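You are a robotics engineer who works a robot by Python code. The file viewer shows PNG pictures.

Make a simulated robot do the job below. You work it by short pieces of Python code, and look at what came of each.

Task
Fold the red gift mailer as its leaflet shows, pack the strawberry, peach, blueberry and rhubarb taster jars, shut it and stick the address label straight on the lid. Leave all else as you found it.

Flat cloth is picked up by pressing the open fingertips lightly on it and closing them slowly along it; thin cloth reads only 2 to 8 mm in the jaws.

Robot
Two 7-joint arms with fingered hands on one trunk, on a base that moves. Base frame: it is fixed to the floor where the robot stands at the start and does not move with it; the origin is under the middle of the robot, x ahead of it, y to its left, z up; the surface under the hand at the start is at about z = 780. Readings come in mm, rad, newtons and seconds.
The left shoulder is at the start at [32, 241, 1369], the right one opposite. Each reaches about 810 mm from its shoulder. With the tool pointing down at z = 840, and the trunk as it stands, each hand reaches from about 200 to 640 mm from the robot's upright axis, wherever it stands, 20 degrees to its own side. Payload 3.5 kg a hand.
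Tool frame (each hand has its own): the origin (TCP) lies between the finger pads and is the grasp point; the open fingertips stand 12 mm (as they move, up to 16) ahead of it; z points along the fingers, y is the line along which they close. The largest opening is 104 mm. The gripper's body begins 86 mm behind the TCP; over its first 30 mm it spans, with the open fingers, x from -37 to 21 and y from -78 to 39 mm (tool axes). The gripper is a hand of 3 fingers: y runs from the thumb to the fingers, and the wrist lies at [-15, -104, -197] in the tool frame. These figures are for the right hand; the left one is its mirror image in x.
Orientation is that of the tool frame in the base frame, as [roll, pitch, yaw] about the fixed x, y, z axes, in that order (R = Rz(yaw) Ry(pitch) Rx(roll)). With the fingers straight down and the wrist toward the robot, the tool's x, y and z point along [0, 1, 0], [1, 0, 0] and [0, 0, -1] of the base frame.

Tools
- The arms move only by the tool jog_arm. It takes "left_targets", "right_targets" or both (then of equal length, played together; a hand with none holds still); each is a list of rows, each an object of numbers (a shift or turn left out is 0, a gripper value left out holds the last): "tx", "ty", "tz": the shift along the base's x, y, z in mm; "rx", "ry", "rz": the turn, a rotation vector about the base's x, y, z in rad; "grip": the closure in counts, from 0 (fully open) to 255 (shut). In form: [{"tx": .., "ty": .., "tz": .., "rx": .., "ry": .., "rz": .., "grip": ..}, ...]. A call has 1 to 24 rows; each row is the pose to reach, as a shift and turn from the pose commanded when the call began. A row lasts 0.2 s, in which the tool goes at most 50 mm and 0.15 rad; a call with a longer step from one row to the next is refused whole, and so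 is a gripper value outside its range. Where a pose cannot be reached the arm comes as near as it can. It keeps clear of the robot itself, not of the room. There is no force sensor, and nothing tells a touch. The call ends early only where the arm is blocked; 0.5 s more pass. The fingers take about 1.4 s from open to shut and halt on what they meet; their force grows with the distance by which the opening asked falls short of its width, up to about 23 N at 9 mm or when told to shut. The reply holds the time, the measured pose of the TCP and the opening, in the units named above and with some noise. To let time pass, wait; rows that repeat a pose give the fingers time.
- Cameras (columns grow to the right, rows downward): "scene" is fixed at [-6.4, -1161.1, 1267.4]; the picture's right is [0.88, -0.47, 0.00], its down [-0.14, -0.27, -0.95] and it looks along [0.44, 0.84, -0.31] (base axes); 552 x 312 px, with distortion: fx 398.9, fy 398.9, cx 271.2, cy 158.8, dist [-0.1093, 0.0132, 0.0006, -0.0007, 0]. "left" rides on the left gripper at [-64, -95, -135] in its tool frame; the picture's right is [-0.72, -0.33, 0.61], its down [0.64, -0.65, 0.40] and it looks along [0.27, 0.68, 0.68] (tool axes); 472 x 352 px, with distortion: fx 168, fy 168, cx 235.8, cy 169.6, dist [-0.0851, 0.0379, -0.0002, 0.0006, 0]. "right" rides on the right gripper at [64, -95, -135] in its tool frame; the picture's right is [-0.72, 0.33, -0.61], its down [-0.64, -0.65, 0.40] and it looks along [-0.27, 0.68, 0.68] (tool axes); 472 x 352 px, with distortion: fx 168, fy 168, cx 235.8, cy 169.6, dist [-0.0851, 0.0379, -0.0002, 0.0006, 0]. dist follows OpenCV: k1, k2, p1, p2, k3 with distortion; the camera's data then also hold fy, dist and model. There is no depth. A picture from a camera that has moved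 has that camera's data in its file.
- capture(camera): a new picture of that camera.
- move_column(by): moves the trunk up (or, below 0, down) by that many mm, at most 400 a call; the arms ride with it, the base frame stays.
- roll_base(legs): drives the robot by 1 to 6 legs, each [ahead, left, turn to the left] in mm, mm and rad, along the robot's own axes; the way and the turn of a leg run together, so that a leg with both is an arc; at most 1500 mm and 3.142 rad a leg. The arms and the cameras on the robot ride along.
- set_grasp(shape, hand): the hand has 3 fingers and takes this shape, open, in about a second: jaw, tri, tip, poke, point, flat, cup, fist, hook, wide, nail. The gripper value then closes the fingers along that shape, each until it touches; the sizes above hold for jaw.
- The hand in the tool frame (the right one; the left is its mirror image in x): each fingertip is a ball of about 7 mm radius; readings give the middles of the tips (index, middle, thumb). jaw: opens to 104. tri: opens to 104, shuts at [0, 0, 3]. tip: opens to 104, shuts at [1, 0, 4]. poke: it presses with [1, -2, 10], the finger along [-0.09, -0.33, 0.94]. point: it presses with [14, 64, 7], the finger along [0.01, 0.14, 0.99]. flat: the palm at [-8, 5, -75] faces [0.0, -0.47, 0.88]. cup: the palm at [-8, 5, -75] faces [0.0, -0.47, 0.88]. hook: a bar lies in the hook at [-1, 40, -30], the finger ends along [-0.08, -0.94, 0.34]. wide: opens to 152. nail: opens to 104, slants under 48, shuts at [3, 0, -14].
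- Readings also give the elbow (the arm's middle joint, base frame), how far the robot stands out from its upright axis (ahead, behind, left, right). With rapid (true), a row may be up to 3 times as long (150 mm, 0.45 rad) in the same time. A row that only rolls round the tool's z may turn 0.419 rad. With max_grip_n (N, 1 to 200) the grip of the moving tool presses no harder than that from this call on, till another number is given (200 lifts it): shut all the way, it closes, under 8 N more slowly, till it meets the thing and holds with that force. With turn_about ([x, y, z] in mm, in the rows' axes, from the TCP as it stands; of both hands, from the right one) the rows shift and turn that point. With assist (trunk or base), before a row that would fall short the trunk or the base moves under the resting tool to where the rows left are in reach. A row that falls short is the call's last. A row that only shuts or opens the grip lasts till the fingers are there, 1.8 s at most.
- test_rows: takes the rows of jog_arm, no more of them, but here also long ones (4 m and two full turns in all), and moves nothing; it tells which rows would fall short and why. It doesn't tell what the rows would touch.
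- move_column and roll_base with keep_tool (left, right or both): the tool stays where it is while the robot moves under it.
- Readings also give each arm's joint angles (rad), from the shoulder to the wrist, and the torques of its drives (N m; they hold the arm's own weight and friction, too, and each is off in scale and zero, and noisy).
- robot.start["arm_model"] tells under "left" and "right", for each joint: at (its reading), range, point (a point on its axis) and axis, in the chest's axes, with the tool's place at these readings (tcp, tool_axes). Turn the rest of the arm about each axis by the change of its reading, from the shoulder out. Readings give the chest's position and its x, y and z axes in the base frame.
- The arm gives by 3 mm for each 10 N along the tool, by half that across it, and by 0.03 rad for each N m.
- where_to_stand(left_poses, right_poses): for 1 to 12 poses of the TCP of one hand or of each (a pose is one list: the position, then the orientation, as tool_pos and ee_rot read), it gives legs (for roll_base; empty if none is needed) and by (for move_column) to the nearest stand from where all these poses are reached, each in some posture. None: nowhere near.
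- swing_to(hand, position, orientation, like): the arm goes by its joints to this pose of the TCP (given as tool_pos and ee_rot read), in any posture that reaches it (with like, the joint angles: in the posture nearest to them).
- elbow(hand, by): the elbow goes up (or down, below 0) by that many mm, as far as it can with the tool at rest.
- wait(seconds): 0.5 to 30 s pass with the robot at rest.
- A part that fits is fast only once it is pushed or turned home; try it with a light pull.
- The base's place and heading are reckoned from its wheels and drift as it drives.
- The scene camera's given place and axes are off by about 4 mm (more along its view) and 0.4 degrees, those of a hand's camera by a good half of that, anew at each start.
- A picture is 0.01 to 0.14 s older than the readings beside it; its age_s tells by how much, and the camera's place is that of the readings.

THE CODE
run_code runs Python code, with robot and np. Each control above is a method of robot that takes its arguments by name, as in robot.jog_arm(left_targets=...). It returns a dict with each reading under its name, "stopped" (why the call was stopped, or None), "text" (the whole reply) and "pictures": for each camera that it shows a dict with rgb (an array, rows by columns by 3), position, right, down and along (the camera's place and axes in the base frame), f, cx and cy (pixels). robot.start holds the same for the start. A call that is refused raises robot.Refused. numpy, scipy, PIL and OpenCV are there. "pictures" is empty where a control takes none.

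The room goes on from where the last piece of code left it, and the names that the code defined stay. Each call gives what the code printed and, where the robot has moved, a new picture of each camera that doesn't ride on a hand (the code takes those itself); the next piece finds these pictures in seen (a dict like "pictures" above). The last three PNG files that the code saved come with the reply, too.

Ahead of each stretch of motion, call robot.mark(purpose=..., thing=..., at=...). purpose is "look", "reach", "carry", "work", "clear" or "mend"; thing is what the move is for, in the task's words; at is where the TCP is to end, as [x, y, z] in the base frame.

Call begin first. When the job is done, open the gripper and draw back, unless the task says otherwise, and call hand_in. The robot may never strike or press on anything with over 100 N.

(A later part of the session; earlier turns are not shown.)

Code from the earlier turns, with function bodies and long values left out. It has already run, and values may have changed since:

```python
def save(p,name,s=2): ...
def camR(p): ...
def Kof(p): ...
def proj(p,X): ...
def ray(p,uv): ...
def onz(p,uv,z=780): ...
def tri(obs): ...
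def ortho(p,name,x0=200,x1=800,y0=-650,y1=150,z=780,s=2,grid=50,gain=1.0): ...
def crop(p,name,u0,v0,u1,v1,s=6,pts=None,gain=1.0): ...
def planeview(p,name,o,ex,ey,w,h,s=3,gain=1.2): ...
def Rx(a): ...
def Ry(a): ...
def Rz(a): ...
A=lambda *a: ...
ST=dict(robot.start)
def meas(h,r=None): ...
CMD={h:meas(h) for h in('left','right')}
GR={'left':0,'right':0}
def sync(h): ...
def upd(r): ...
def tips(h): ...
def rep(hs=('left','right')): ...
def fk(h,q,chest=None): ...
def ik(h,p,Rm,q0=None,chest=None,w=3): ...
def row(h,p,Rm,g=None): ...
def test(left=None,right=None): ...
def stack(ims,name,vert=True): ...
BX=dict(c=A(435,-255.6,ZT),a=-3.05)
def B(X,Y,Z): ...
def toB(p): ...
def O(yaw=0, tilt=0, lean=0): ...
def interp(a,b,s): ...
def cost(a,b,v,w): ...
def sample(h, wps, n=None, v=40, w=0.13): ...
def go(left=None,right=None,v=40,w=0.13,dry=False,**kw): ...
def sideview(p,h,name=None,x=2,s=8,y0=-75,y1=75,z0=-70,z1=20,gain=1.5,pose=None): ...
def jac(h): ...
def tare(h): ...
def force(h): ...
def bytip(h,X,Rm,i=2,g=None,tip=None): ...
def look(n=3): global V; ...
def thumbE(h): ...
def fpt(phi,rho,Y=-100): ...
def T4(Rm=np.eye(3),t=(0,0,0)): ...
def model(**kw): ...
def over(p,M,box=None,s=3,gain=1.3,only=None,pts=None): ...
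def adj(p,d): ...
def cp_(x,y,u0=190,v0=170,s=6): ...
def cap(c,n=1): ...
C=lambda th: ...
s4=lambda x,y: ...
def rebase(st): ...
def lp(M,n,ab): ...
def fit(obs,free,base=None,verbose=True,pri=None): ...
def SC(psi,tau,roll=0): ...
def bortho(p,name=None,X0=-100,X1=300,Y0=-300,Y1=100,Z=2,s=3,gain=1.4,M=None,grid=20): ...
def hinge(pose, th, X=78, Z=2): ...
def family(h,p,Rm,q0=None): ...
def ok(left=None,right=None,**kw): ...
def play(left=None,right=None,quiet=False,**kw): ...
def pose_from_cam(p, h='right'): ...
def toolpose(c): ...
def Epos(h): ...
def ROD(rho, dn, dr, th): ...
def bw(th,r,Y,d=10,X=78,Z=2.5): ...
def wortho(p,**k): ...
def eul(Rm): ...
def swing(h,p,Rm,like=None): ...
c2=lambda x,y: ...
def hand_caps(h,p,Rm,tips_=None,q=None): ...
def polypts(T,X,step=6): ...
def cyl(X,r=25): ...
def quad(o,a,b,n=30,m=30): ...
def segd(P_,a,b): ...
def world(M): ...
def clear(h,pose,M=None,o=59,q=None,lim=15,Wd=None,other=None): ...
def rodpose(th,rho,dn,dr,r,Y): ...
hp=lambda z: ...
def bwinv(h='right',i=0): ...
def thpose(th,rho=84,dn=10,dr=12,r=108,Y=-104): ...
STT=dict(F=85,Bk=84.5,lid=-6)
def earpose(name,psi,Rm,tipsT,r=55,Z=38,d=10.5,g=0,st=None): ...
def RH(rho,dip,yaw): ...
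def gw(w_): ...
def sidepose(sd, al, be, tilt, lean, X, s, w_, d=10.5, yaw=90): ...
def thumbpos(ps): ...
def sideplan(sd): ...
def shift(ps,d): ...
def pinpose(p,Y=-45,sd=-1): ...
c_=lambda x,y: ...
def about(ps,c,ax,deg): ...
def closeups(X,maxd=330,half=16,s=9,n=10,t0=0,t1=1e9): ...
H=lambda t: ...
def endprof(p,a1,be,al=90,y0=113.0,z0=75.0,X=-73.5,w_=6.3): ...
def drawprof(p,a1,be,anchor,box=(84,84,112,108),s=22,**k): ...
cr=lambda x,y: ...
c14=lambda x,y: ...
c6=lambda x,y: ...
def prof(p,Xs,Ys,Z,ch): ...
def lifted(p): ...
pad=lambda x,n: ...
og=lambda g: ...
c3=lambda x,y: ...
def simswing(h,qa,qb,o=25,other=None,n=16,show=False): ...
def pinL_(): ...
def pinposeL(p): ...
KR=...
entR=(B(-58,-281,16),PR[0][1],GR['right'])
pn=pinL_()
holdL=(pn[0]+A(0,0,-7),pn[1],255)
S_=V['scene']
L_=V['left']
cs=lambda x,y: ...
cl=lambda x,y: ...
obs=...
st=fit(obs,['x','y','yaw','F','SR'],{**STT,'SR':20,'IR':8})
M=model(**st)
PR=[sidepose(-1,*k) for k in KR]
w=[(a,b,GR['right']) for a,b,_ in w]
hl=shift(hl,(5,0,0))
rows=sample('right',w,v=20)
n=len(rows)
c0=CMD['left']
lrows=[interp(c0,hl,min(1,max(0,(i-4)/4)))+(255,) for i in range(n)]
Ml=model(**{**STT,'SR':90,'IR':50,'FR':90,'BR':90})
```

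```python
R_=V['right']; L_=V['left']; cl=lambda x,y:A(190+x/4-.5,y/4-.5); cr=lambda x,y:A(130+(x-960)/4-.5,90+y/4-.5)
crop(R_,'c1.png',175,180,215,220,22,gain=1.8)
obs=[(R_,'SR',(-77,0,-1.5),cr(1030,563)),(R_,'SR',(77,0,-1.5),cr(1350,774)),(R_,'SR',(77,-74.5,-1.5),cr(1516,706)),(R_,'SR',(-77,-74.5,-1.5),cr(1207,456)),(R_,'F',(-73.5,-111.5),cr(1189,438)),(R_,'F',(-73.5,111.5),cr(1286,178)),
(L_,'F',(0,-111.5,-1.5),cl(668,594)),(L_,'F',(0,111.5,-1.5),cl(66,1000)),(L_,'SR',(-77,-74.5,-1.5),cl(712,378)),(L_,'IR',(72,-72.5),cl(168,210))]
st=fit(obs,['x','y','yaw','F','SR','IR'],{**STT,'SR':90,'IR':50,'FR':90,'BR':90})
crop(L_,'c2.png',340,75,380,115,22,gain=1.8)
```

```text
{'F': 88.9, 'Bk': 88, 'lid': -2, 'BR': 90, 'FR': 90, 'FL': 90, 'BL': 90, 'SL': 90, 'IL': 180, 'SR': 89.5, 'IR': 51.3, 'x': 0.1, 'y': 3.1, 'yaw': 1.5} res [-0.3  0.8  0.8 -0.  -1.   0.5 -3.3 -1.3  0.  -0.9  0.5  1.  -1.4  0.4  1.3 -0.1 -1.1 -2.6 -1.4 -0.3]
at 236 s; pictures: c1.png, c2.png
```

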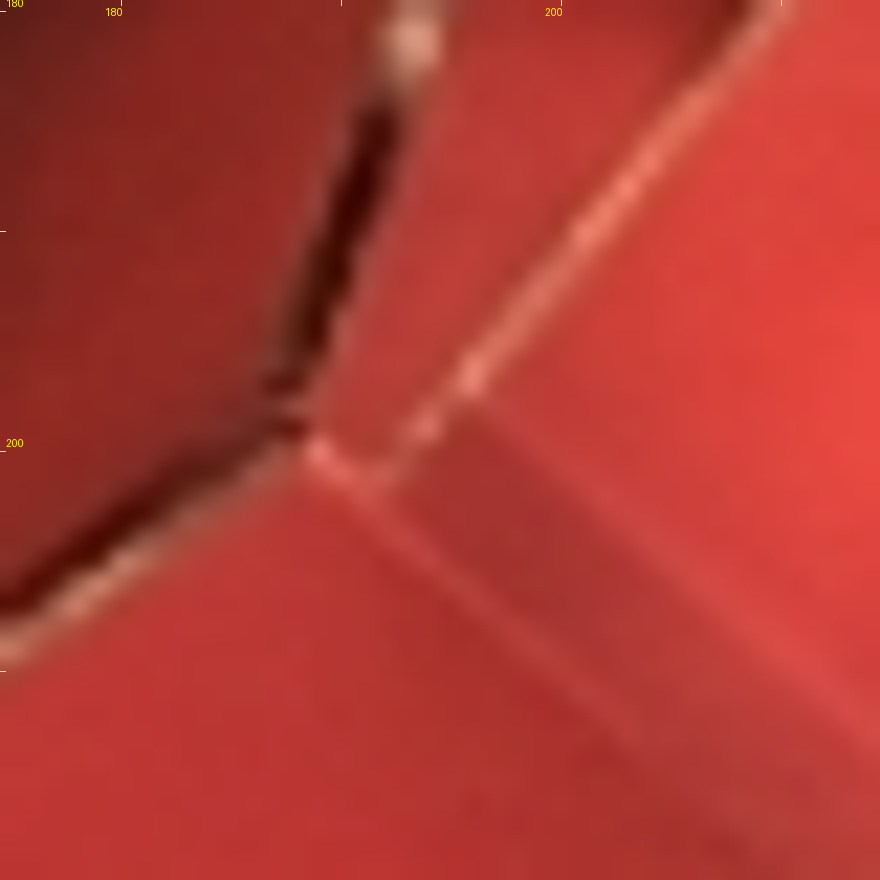

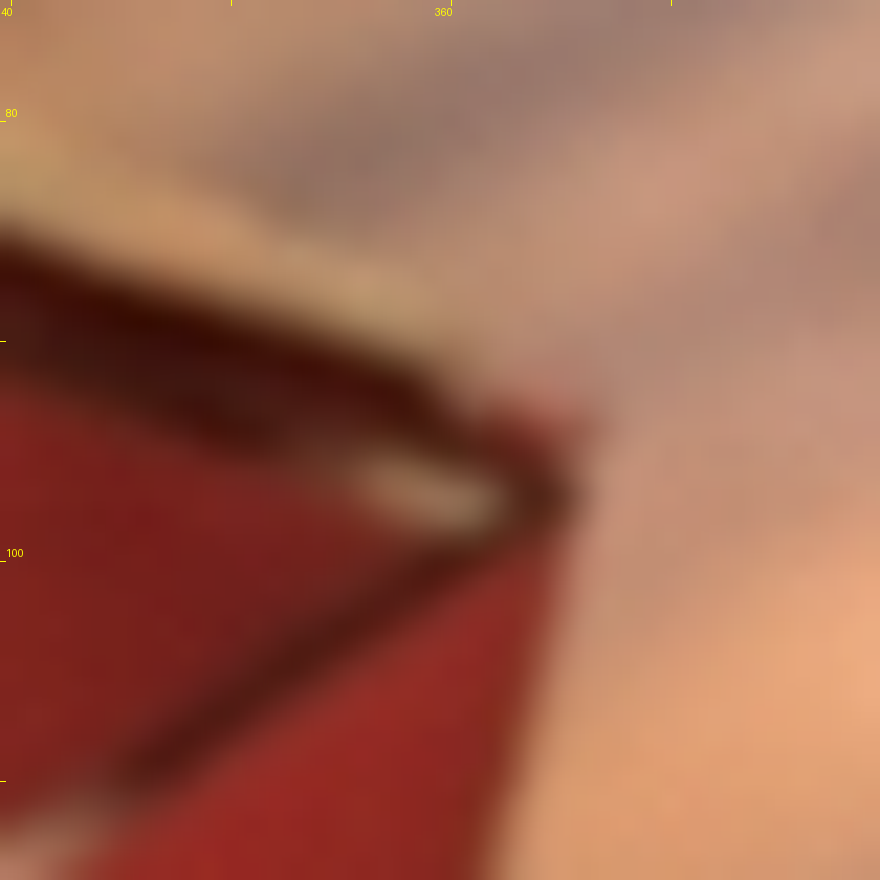

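```python
rebase(st); STT.update(FR=90,BR=90)
PR=[shift(sidepose(-1,*k),(0,1.0,0)) for k in KR]
c0=CMD['right']+(GR['right'],)
rows=[interp(c0,PR[7],.5)+(GR['right'],),PR[7],interp(PR[7],PR[8],.5)+(GR['right'],),PR[8],PR[9],PR[10],PR[11]]
print([round(r[2]) for r in rows]); assert ok(right=PR[7:])
robot.mark(purpose='work',thing='right side wall, roll the inner panel over',at=PR[-1][0].tolist())
tare('right'); play(right=rows); print(force('right'),[toB(t).round(1) for t in tips('right')]); rep(['left'])
look()
Ml=model(**{**STT,'SR':90,'IR':150})
stack([over(V['left'],Ml,(230,20,400,190),5,only=['SR','IR','F']),over(V['right'],Ml,(160,110,340,300),5,only=['SR','IR','F'])],'a.png',False)
```

```text
{'c': array([ 440.6, -256.8,  780. ]), 'a': 7.5}
[106, 106, 106, 116, 126, 145, 172]
t 237.9 stopped None
right [ 409.4 -361.1  826.3] err [ 0.8 -0.3  1.4] [-0.3 -0.1  0.1] w 38.8 q [1.04, 0.73, -1.43, 1.67, -1.48, 0.88, 2.12] tq [9.19, -0.12, 4.14, 3.15, 0.58, -0.66, 0.13] elb [267.3, -676.7, 1095.0]
   tips [[400.7, -337.8, 824.0], [416.8, -334.1, 824.8], [411.4, -383.2, 822.9]]
[-4.3 -7.   4.9] [array([-50.1, -75.1,  44. ]), array([-33.7, -73.5,  44.8]), array([ -45.4, -121.5,   42.9])]
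t 237.9 stopped None
left [ 357.6 -227.1  825.3] err [ 0.1 -1.3  6.3] [-0.5 -0.4 -0.2] w 0.2 q [0.22, 0.4, -0.99, 2.15, -0.16, -1.36, 1.22] tq [1.58, 2.41, 1.1, 0.0, 0.17, -0.6, -0.31] elb [117.4, 77.8, 955.2]
   tips [[363.1, -232.4, 822.6], [361.2, -216.7, 819.2], [350.8, -228.3, 822.6]]
at 238 s; pictures: scene, a.png
```

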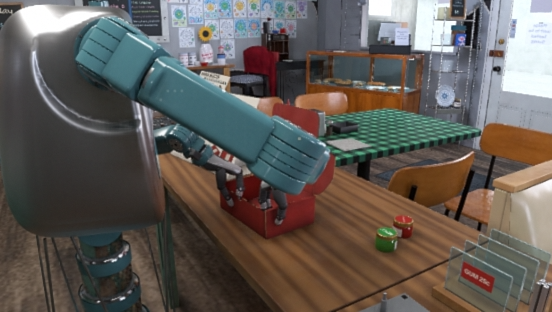

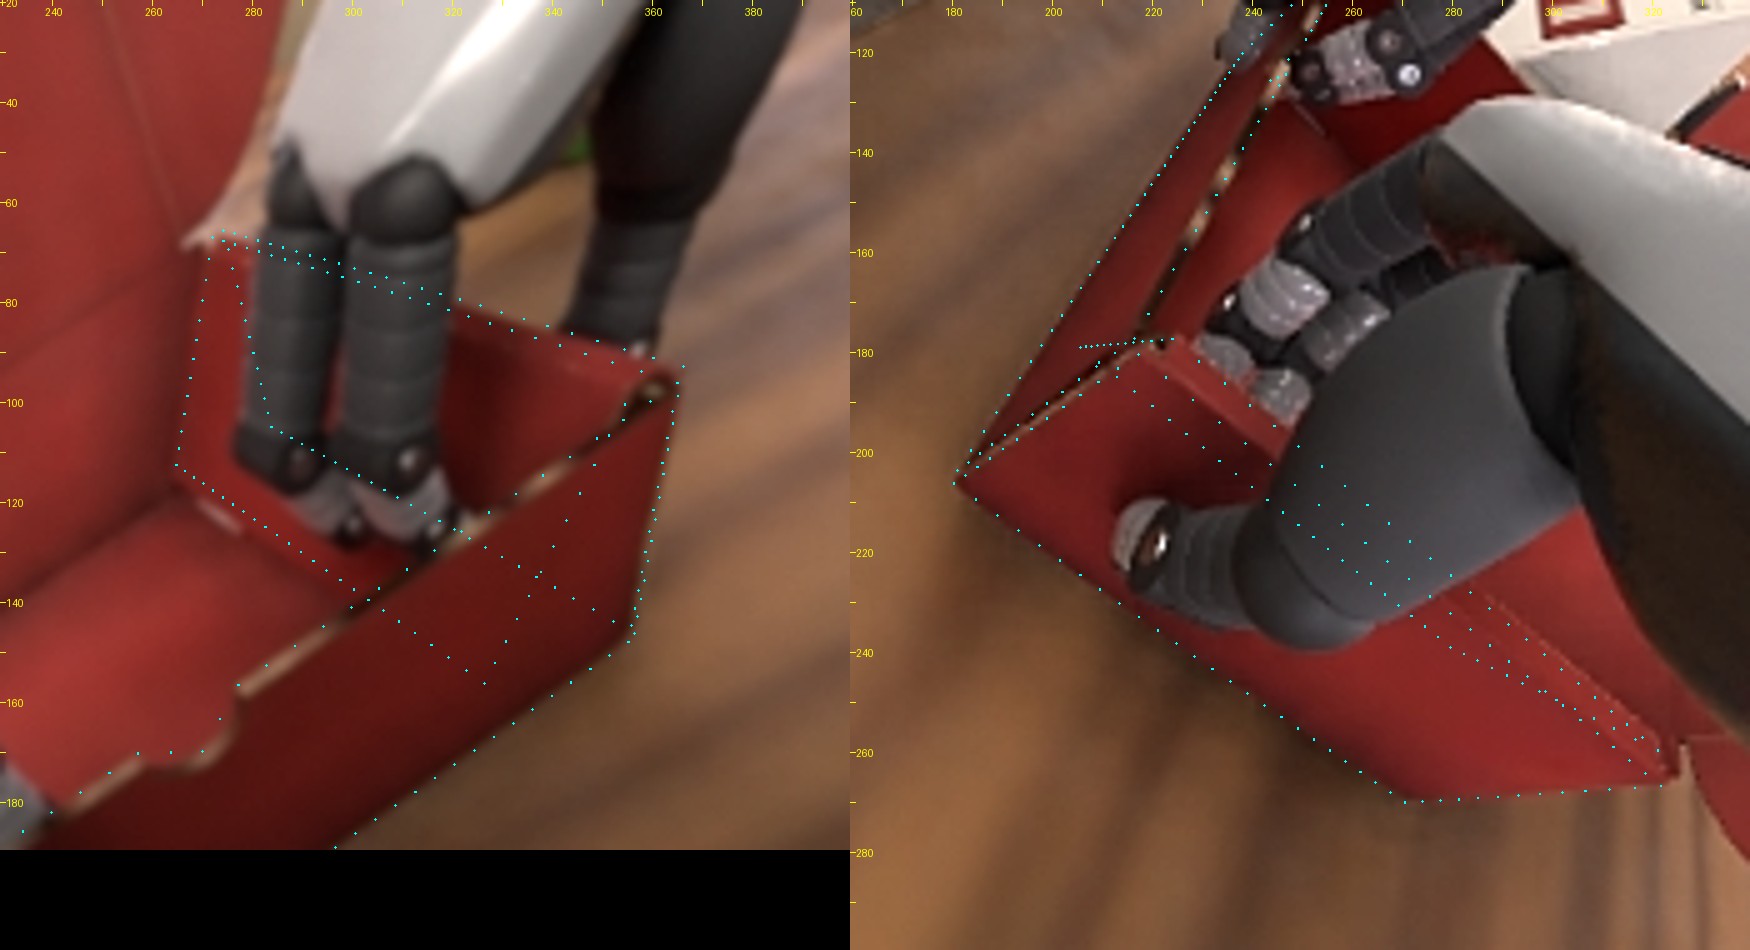

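```python
R_sr=O(90,0,0)
rows=[PR[12],(B(-45,-108,35),R_sr,gw(14)),(B(-45,-109.5,31),R_sr,gw(6)),(B(-45,-110,28),R_sr,255),(B(-45,-110,28),R_sr,255)]
robot.mark(purpose='work',thing='right inner panel, press its tabs into the slots',at=rows[-1][0].tolist())
play(right=rows); print(force('right'),[toB(t).round(1) for t in tips('right')])
look()
stack([crop(V['left'],None,230,20,400,190,5,gain=1.8),crop(V['right'],None,160,110,340,300,5,gain=1.5)],'a.png',False)
```

```text
t 239.5 stopped None
right [ 410.6 -370.9  820.1] err [ 0.2  0.9 12.1] [ 0.5 -0.2 -0.1] w 25.3 q [1.05, 0.73, -1.45, 1.66, -1.51, 0.89, 2.14] tq [2.24, 1.26, -1.1, -2.38, -1.48, 0.04, -0.19] elb [270.1, -676.8, 1098.1]
   tips [[402.7, -355.3, 817.8], [418.7, -352.4, 818.3], [411.6, -384.7, 819.3]]
[-9.3 -8.4 30. ] [array([-50.4, -92.6,  37.8]), array([-34.2, -91.9,  38.3]), array([ -45.5, -123. ,   39.3])]
at 240 s; pictures: scene, a.png
```

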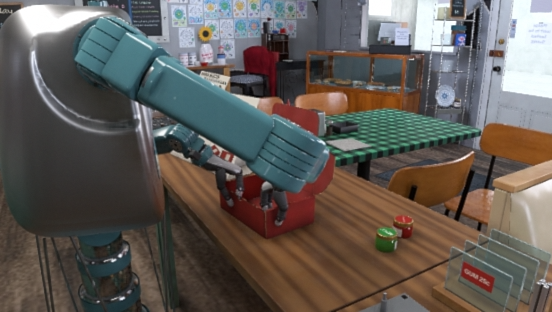

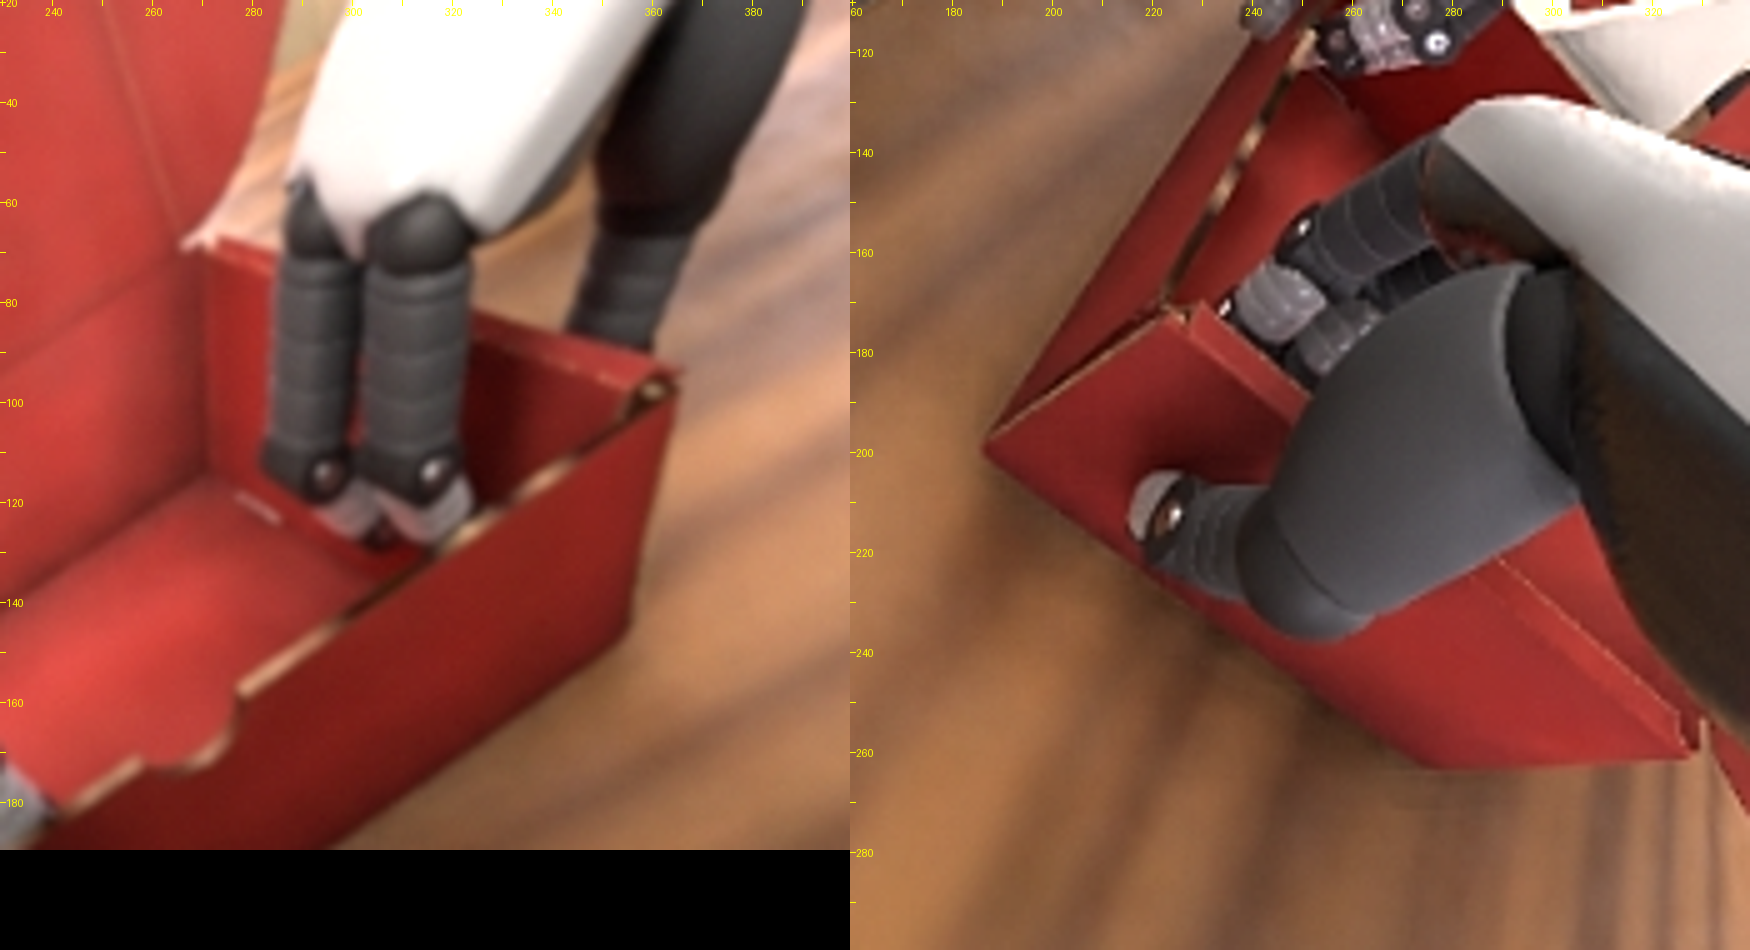

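```python
rows=[(B(-45,-110,36),R_sr,255),(B(-45,-110,42),R_sr,255),(B(-45,-110,43),R_sr,255),(B(-45,-110,43),R_sr,255)]
play(right=rows); print(force('right'),[toB(t).round(1) for t in tips('right')])
look()
stack([crop(V['left'],None,230,20,400,190,5,gain=1.8),crop(V['right'],None,160,110,340,300,5,gain=1.5)],'a.png',False)
```

```text
t 240.5 stopped None
right [ 411.2 -371.2  822.5] err [ 0.8  0.6 -0.5] [ 0.1  0.1 -0. ] w 22.3 q [1.05, 0.74, -1.44, 1.67, -1.52, 0.9, 2.15] tq [9.82, 2.26, 5.09, 2.84, 0.84, -0.05, 0.14] elb [267.9, -680.6, 1100.8]
   tips [[403.3, -355.6, 820.1], [419.9, -353.1, 819.1], [412.2, -384.0, 821.1]]
[-2.9 -1.5  0.1] [array([-49.9, -93. ,  40.1]), array([-33.1, -92.8,  39.1]), array([ -44.8, -122.3,   41.1])]
at 242 s; pictures: scene, a.png
```

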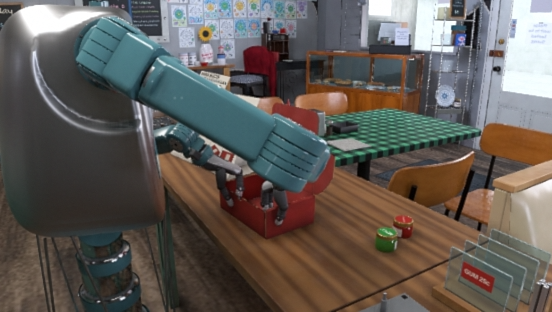

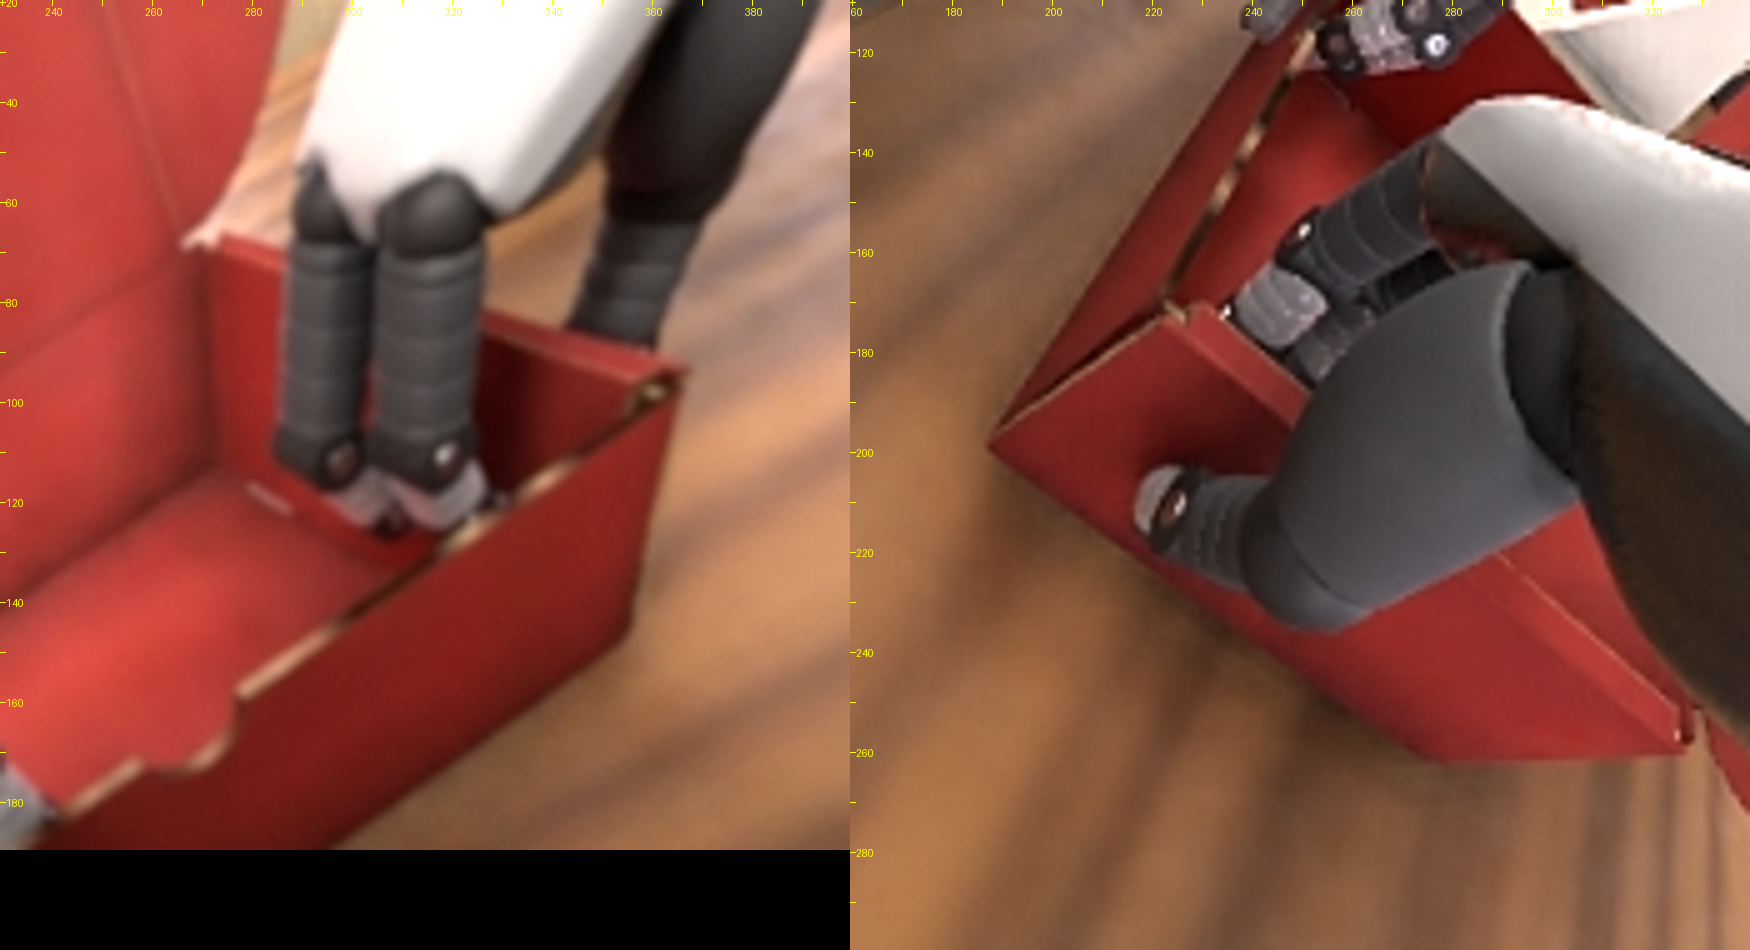

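```python
r=robot.wait(seconds=0.5); upd(r); print(ST['right_gripper_width'],[toB(t).round(1) for t in tips('right')])
look()
stack([crop(V['left'],None,255,55,385,150,7,gain=1.8),crop(V['right'],None,200,155,260,215,14,gain=1.7)],'a.png',False)
```

```text
18.8 [array([-48.8, -97. ,  39.1]), array([-32.7, -97. ,  40.1]), array([ -45. , -123.7,   41.1])]
at 244 s; pictures: scene, a.png
```

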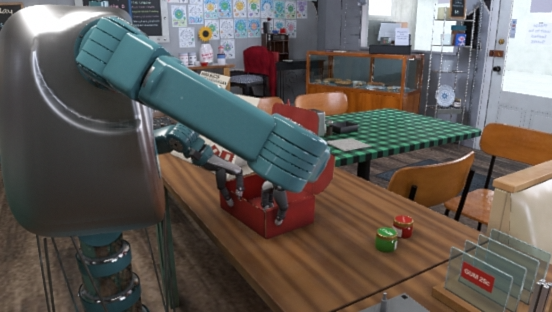

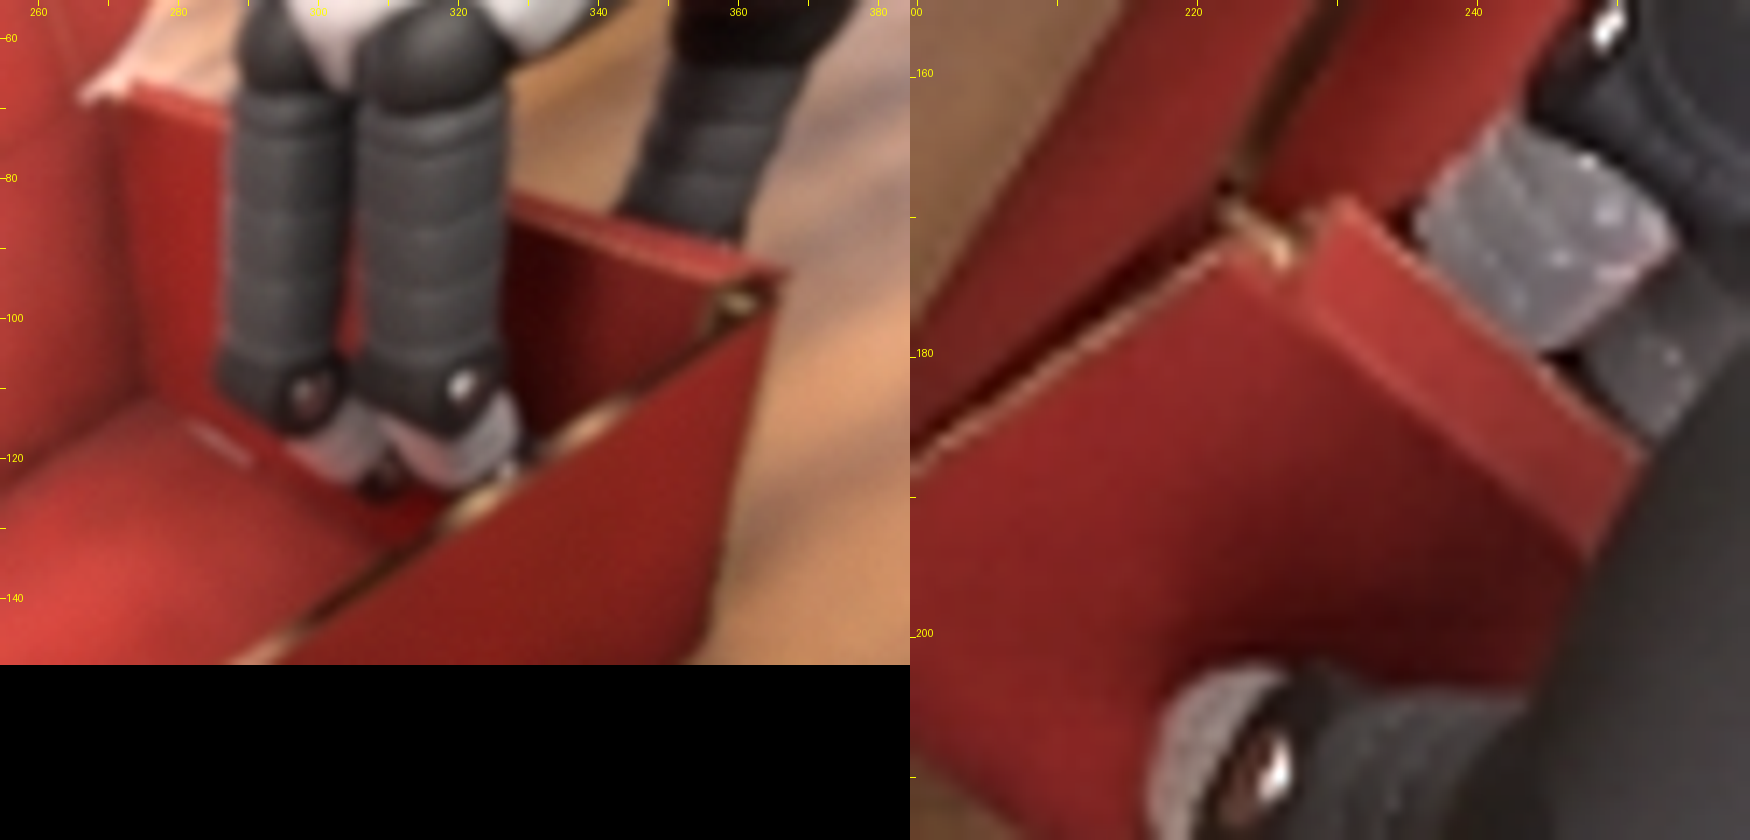

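```python
rows=[(B(-45,-109,47),R_sr,255)]*4
play(right=rows); print(force('right'),[toB(t).round(1) for t in tips('right')])
look()
stack([crop(V['left'],None,255,55,385,150,7,gain=1.8),crop(V['right'],None,200,155,260,215,14,gain=1.7)],'a.png',False)
```

```text
t 246.0 stopped None
right [ 410.8 -373.8  823.5] err [ 0.6 -3.  -3.5] [-0.1  0.1 -0.2] w 8.3 q [1.06, 0.74, -1.44, 1.68, -1.52, 0.9, 2.16] tq [11.28, -1.17, 6.32, 5.11, 1.76, -0.95, 0.29] elb [267.2, -679.7, 1101.2]
   tips [[403.2, -365.7, 820.5], [420.4, -362.5, 821.1], [410.5, -382.7, 821.6]]
[-2.5 -7.3 -3.6] [array([ -51.3, -103.1,   40.5]), array([ -33.8, -102.1,   41.1]), array([ -46.3, -120.9,   41.6])]
at 246 s; pictures: scene, a.png
```

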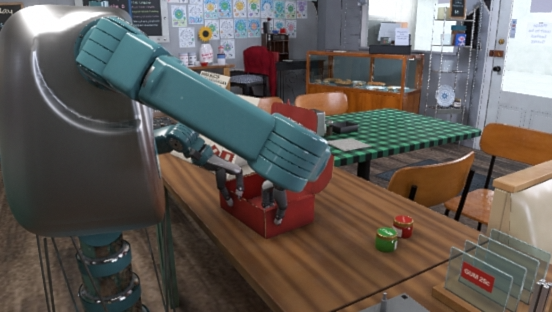

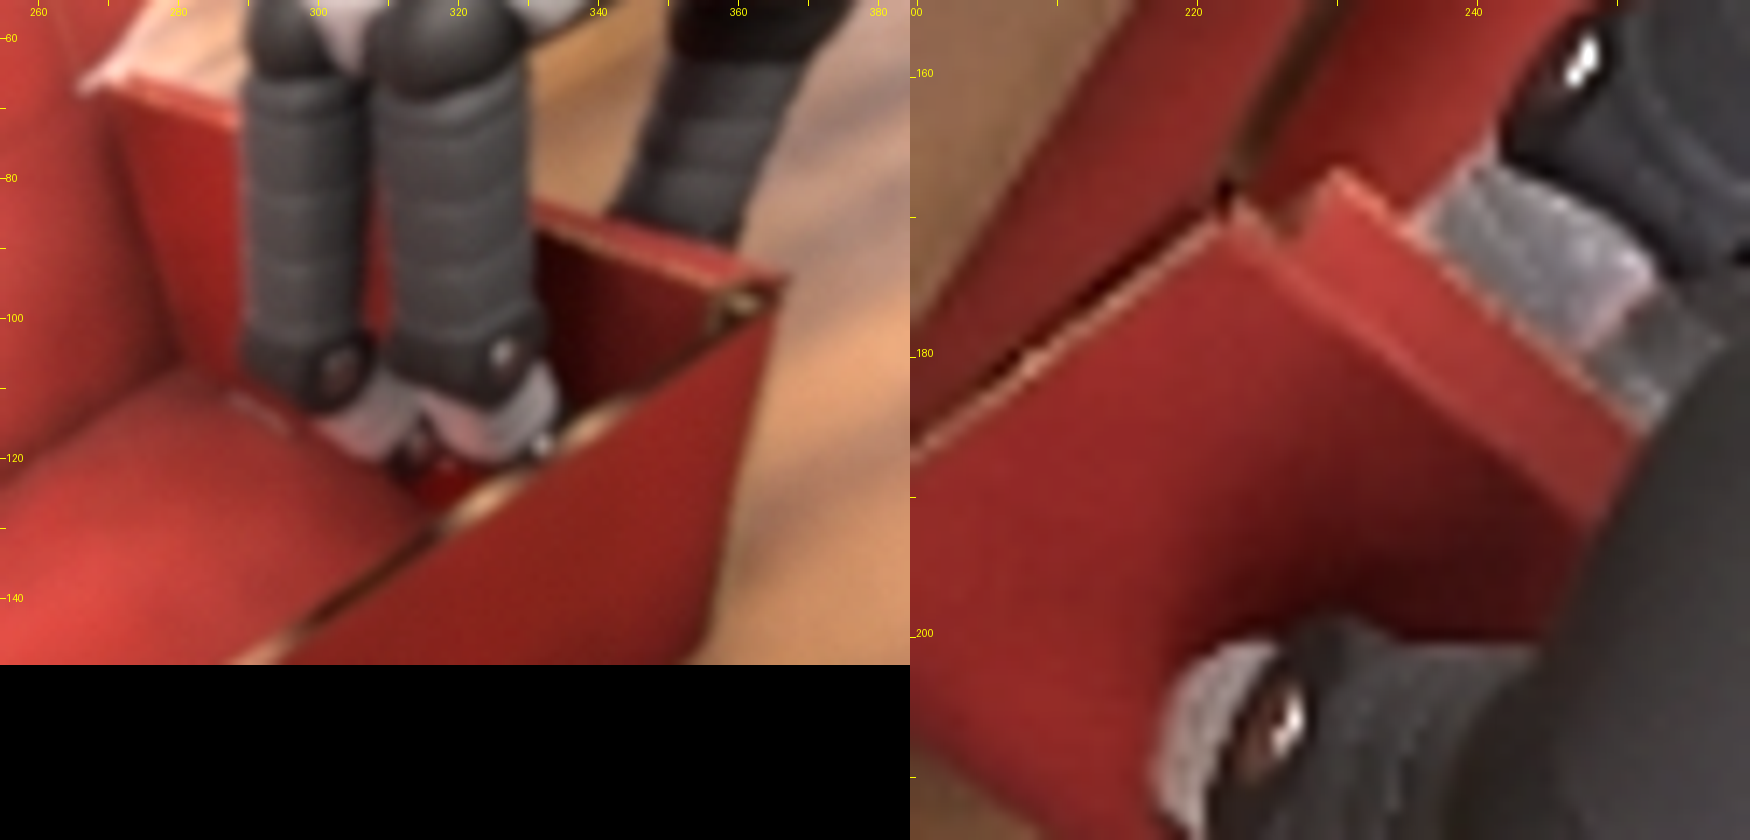

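```python
rows=[(B(-45,-111,39),R_sr,255),(B(-45,-111,34),R_sr,255),(B(-45,-111,34),R_sr,255)]
play(right=rows,quiet=True); print(force('right'),ST['right_gripper_width']); p1=cap('left',3)
play(right=[(B(-45,-111,33),R_sr,255)]*3,max_grip_n=7); print(force('right'),[toB(t).round(1) for t in tips('right')])
look()
stack([crop(p1,None,255,55,385,150,7,gain=1.8),crop(V['left'],None,255,55,385,150,7,gain=1.8)],'a.png',False)
```

```text
[ -7.2 -10.9  18.4] 10.0
t 248.0 stopped None
right [ 410.3 -373.6  817.2] err [-0.2 -0.8  4.2] [ 0.1  0.1 -0.2] w 10.6 q [1.04, 0.73, -1.44, 1.65, -1.51, 0.89, 2.14] tq [7.37, 0.04, 3.02, 1.41, 0.13, -0.53, 0.02] elb [266.5, -678.5, 1098.5]
   tips [[404.2, -364.4, 814.0], [419.8, -362.1, 814.4], [411.3, -383.2, 815.0]]
[-6.4 -7.6 12.3] [array([ -50.2, -101.9,   34. ]), array([ -34.4, -101.6,   34.4]), array([ -45.5, -121.5,   35. ])]
at 248 s; pictures: scene, a.png
```

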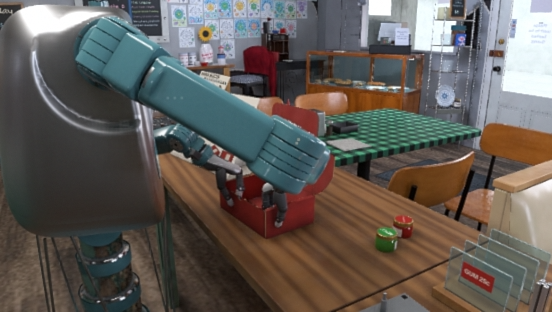

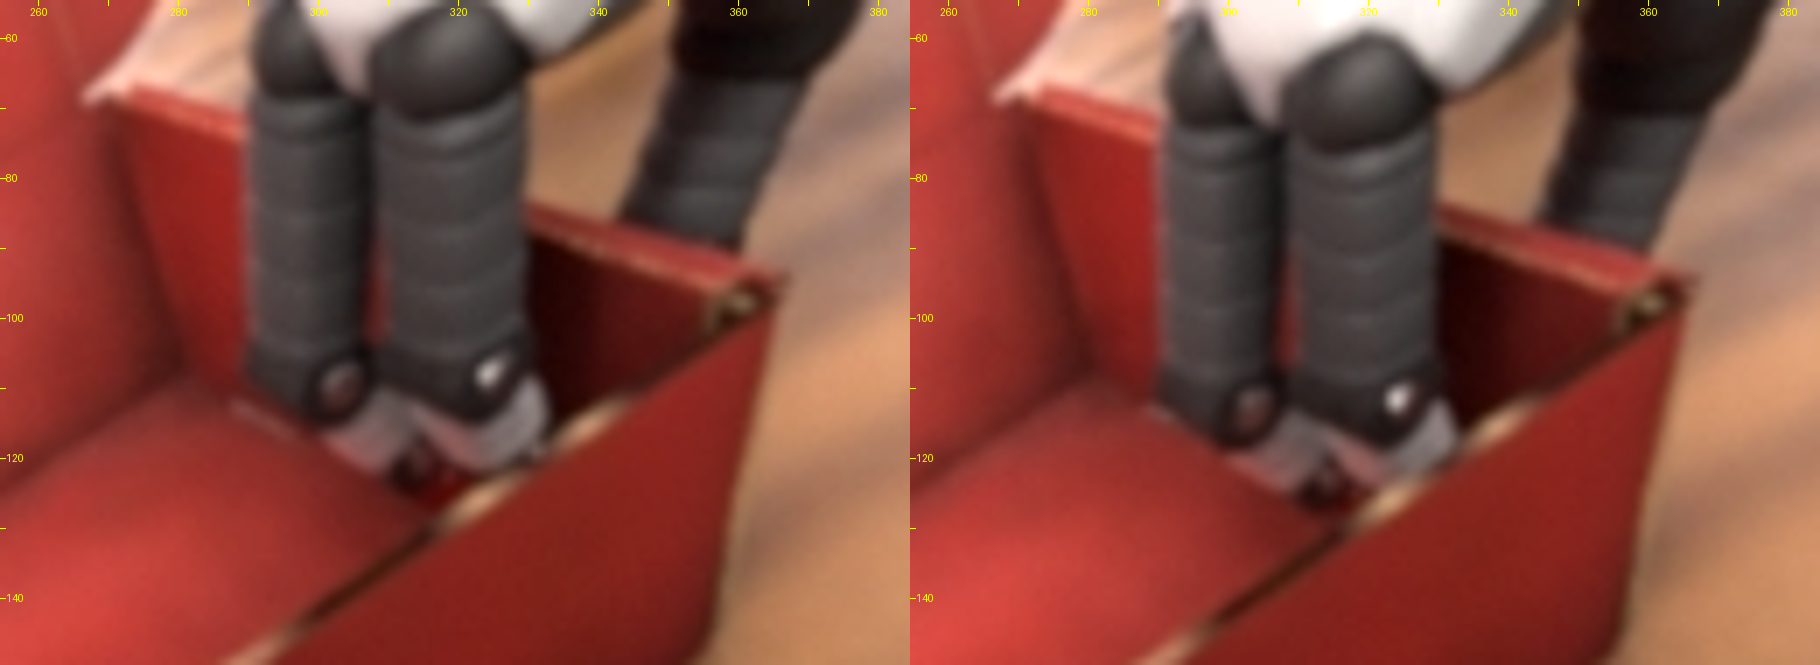

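```python
robot.mark(purpose='clear',thing='right side wall',at=B(-45,-110,42).tolist())
play(right=[(B(-45,-110.5,38),R_sr,gw(22)),(B(-45,-110,42),R_sr,gw(22)),(B(-45,-110,44),R_sr,gw(22))],max_grip_n=200); print([toB(t).round(1) for t in tips('right')])
p1=V['left']; look(5)
stack([crop(p1,None,255,55,385,150,7,gain=1.8),crop(V['left'],None,255,55,385,150,7,gain=1.8)],'a.png',False)
```

```text
t 249.6 stopped None
right [ 410.2 -371.2  823.6] err [-0.2  0.6 -0.4] [ 0.   0.1 -0.2] w 22.6 q [1.05, 0.74, -1.44, 1.67, -1.52, 0.9, 2.16] tq [10.5, 1.84, 5.23, 2.26, 0.54, -0.29, 0.12] elb [269.4, -677.0, 1099.2]
   tips [[401.6, -354.8, 819.8], [419.5, -350.9, 819.7], [413.4, -389.8, 820.8]]
[array([-51.4, -92. ,  39.8]), array([-33.2, -90.5,  39.7]), array([ -44.4, -128.3,   40.8])]
at 250 s; pictures: scene, a.png
```

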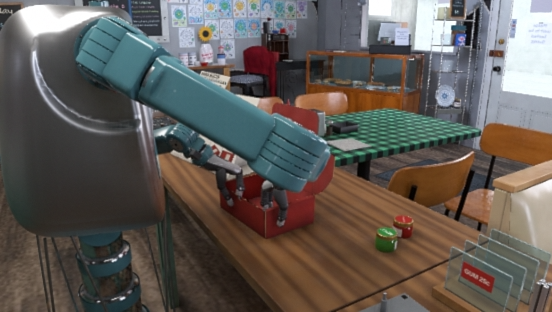

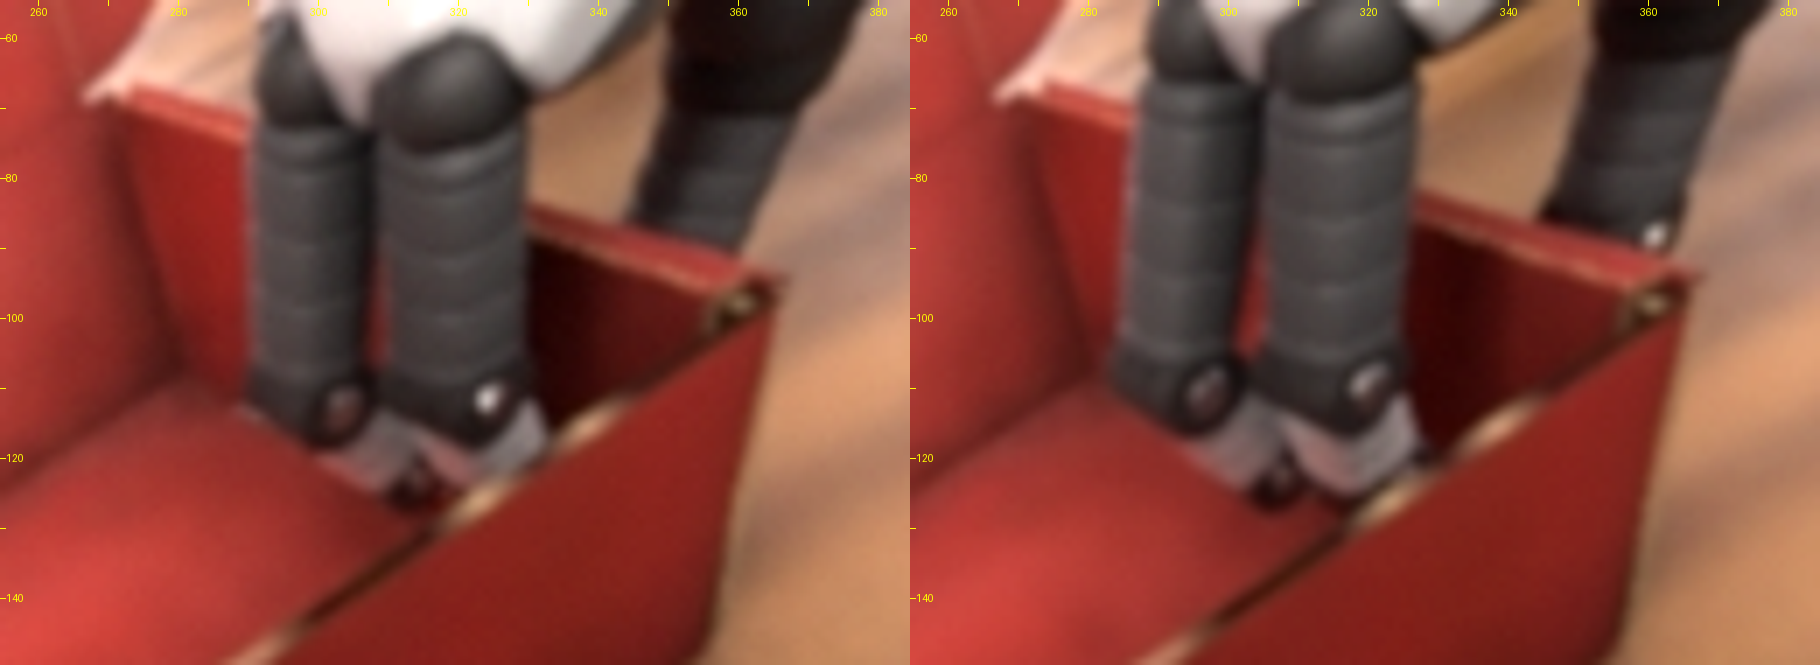

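```python
up=(B(-40,-112,104),R_sr,gw(14))
play(right=[(B(-45,-110,72),R_sr,gw(22)),(B(-43,-111,96),R_sr,gw(22)),up])
look(6)
stack([crop(V['left'],None,255,55,385,150,7,gain=1.8),crop(V['right'],None,150,150,330,300,5,gain=1.6)],'a.png',False)
```

```text
t 250.6 stopped None
right [ 416.9 -374.7  883.8] err [ 1.3 -1.6 -0.2] [ 0.   0.1 -0.2] w 16.6 q [1.15, 0.78, -1.4, 1.78, -1.48, 0.99, 2.25] tq [10.8, 1.14, 5.5, 1.74, 0.61, -0.32, 0.08] elb [273.8, -692.2, 1126.6]
   tips [[409.2, -363.8, 882.0], [426.0, -359.6, 881.2], [416.6, -383.8, 883.9]]
at 251 s; pictures: scene, a.png
```

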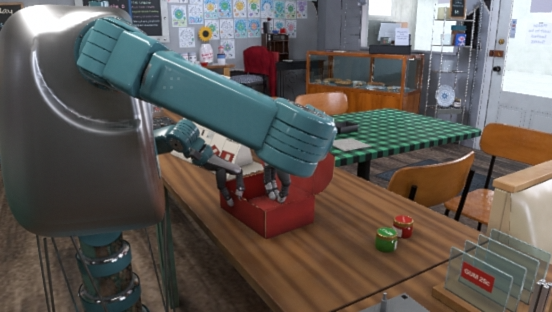

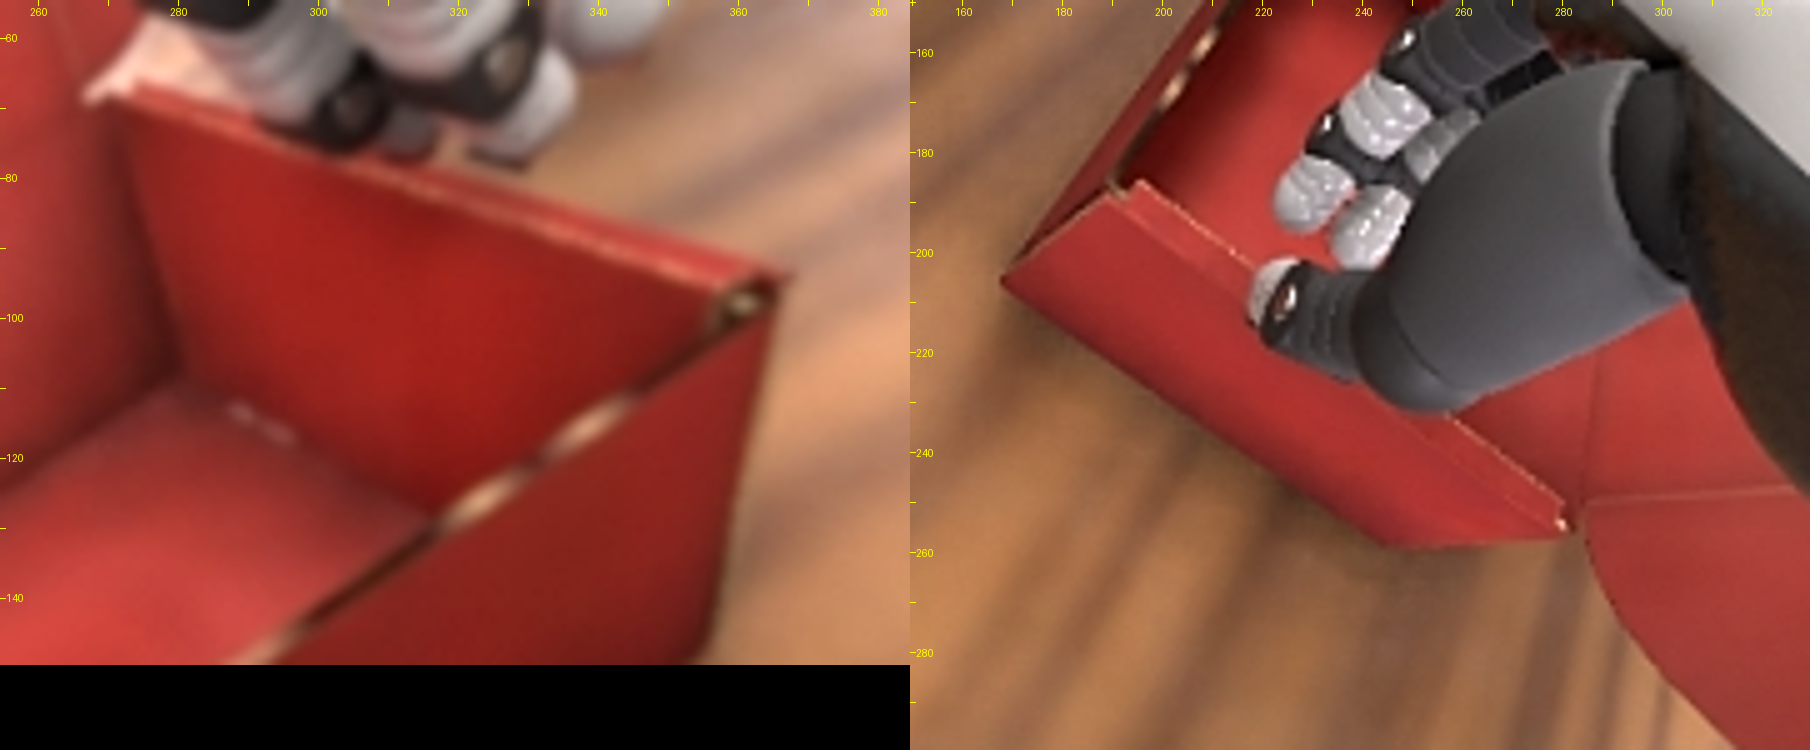

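```python
robot.mark(purpose='work',thing='spine of the right side wall, press the tabs home',at=B(-35,-109.5,74).tolist())
p1=V['left']; tare('right')
play(right=[(B(-37,-109.5,98),R_sr,255),(B(-35,-109.5,92),R_sr,255),(B(-35,-109.5,83),R_sr,255),(B(-35,-109.5,74),R_sr,255)]); print(force('right'),[toB(t).round(1) for t in tips('right')])
p2=cap('left',4)
stack([crop(p1,None,255,55,385,150,7,gain=1.8),crop(p2,None,255,55,385,150,7,gain=1.8)],'a.png',False)
```

```text
t 252.0 stopped None
right [ 421.8 -368.5  865.4] err [ 1.6  1.5 11.4] [ 0.3 -0.2 -0.2] w 0.0 q [1.12, 0.75, -1.4, 1.72, -1.49, 0.96, 2.22] tq [3.92, 1.26, -0.72, -0.83, -1.29, 0.06, -0.13] elb [275.0, -680.5, 1113.4]
   tips [[415.0, -364.7, 861.3], [432.4, -362.0, 862.7], [422.6, -373.8, 863.0]]
[-1.5 -3.  21.1] [array([ -39.5, -103.6,   81.3]), array([ -21.9, -103.2,   82.7]), array([ -33.2, -113.6,   83. ])]
at 252 s; pictures: scene, a.png
```

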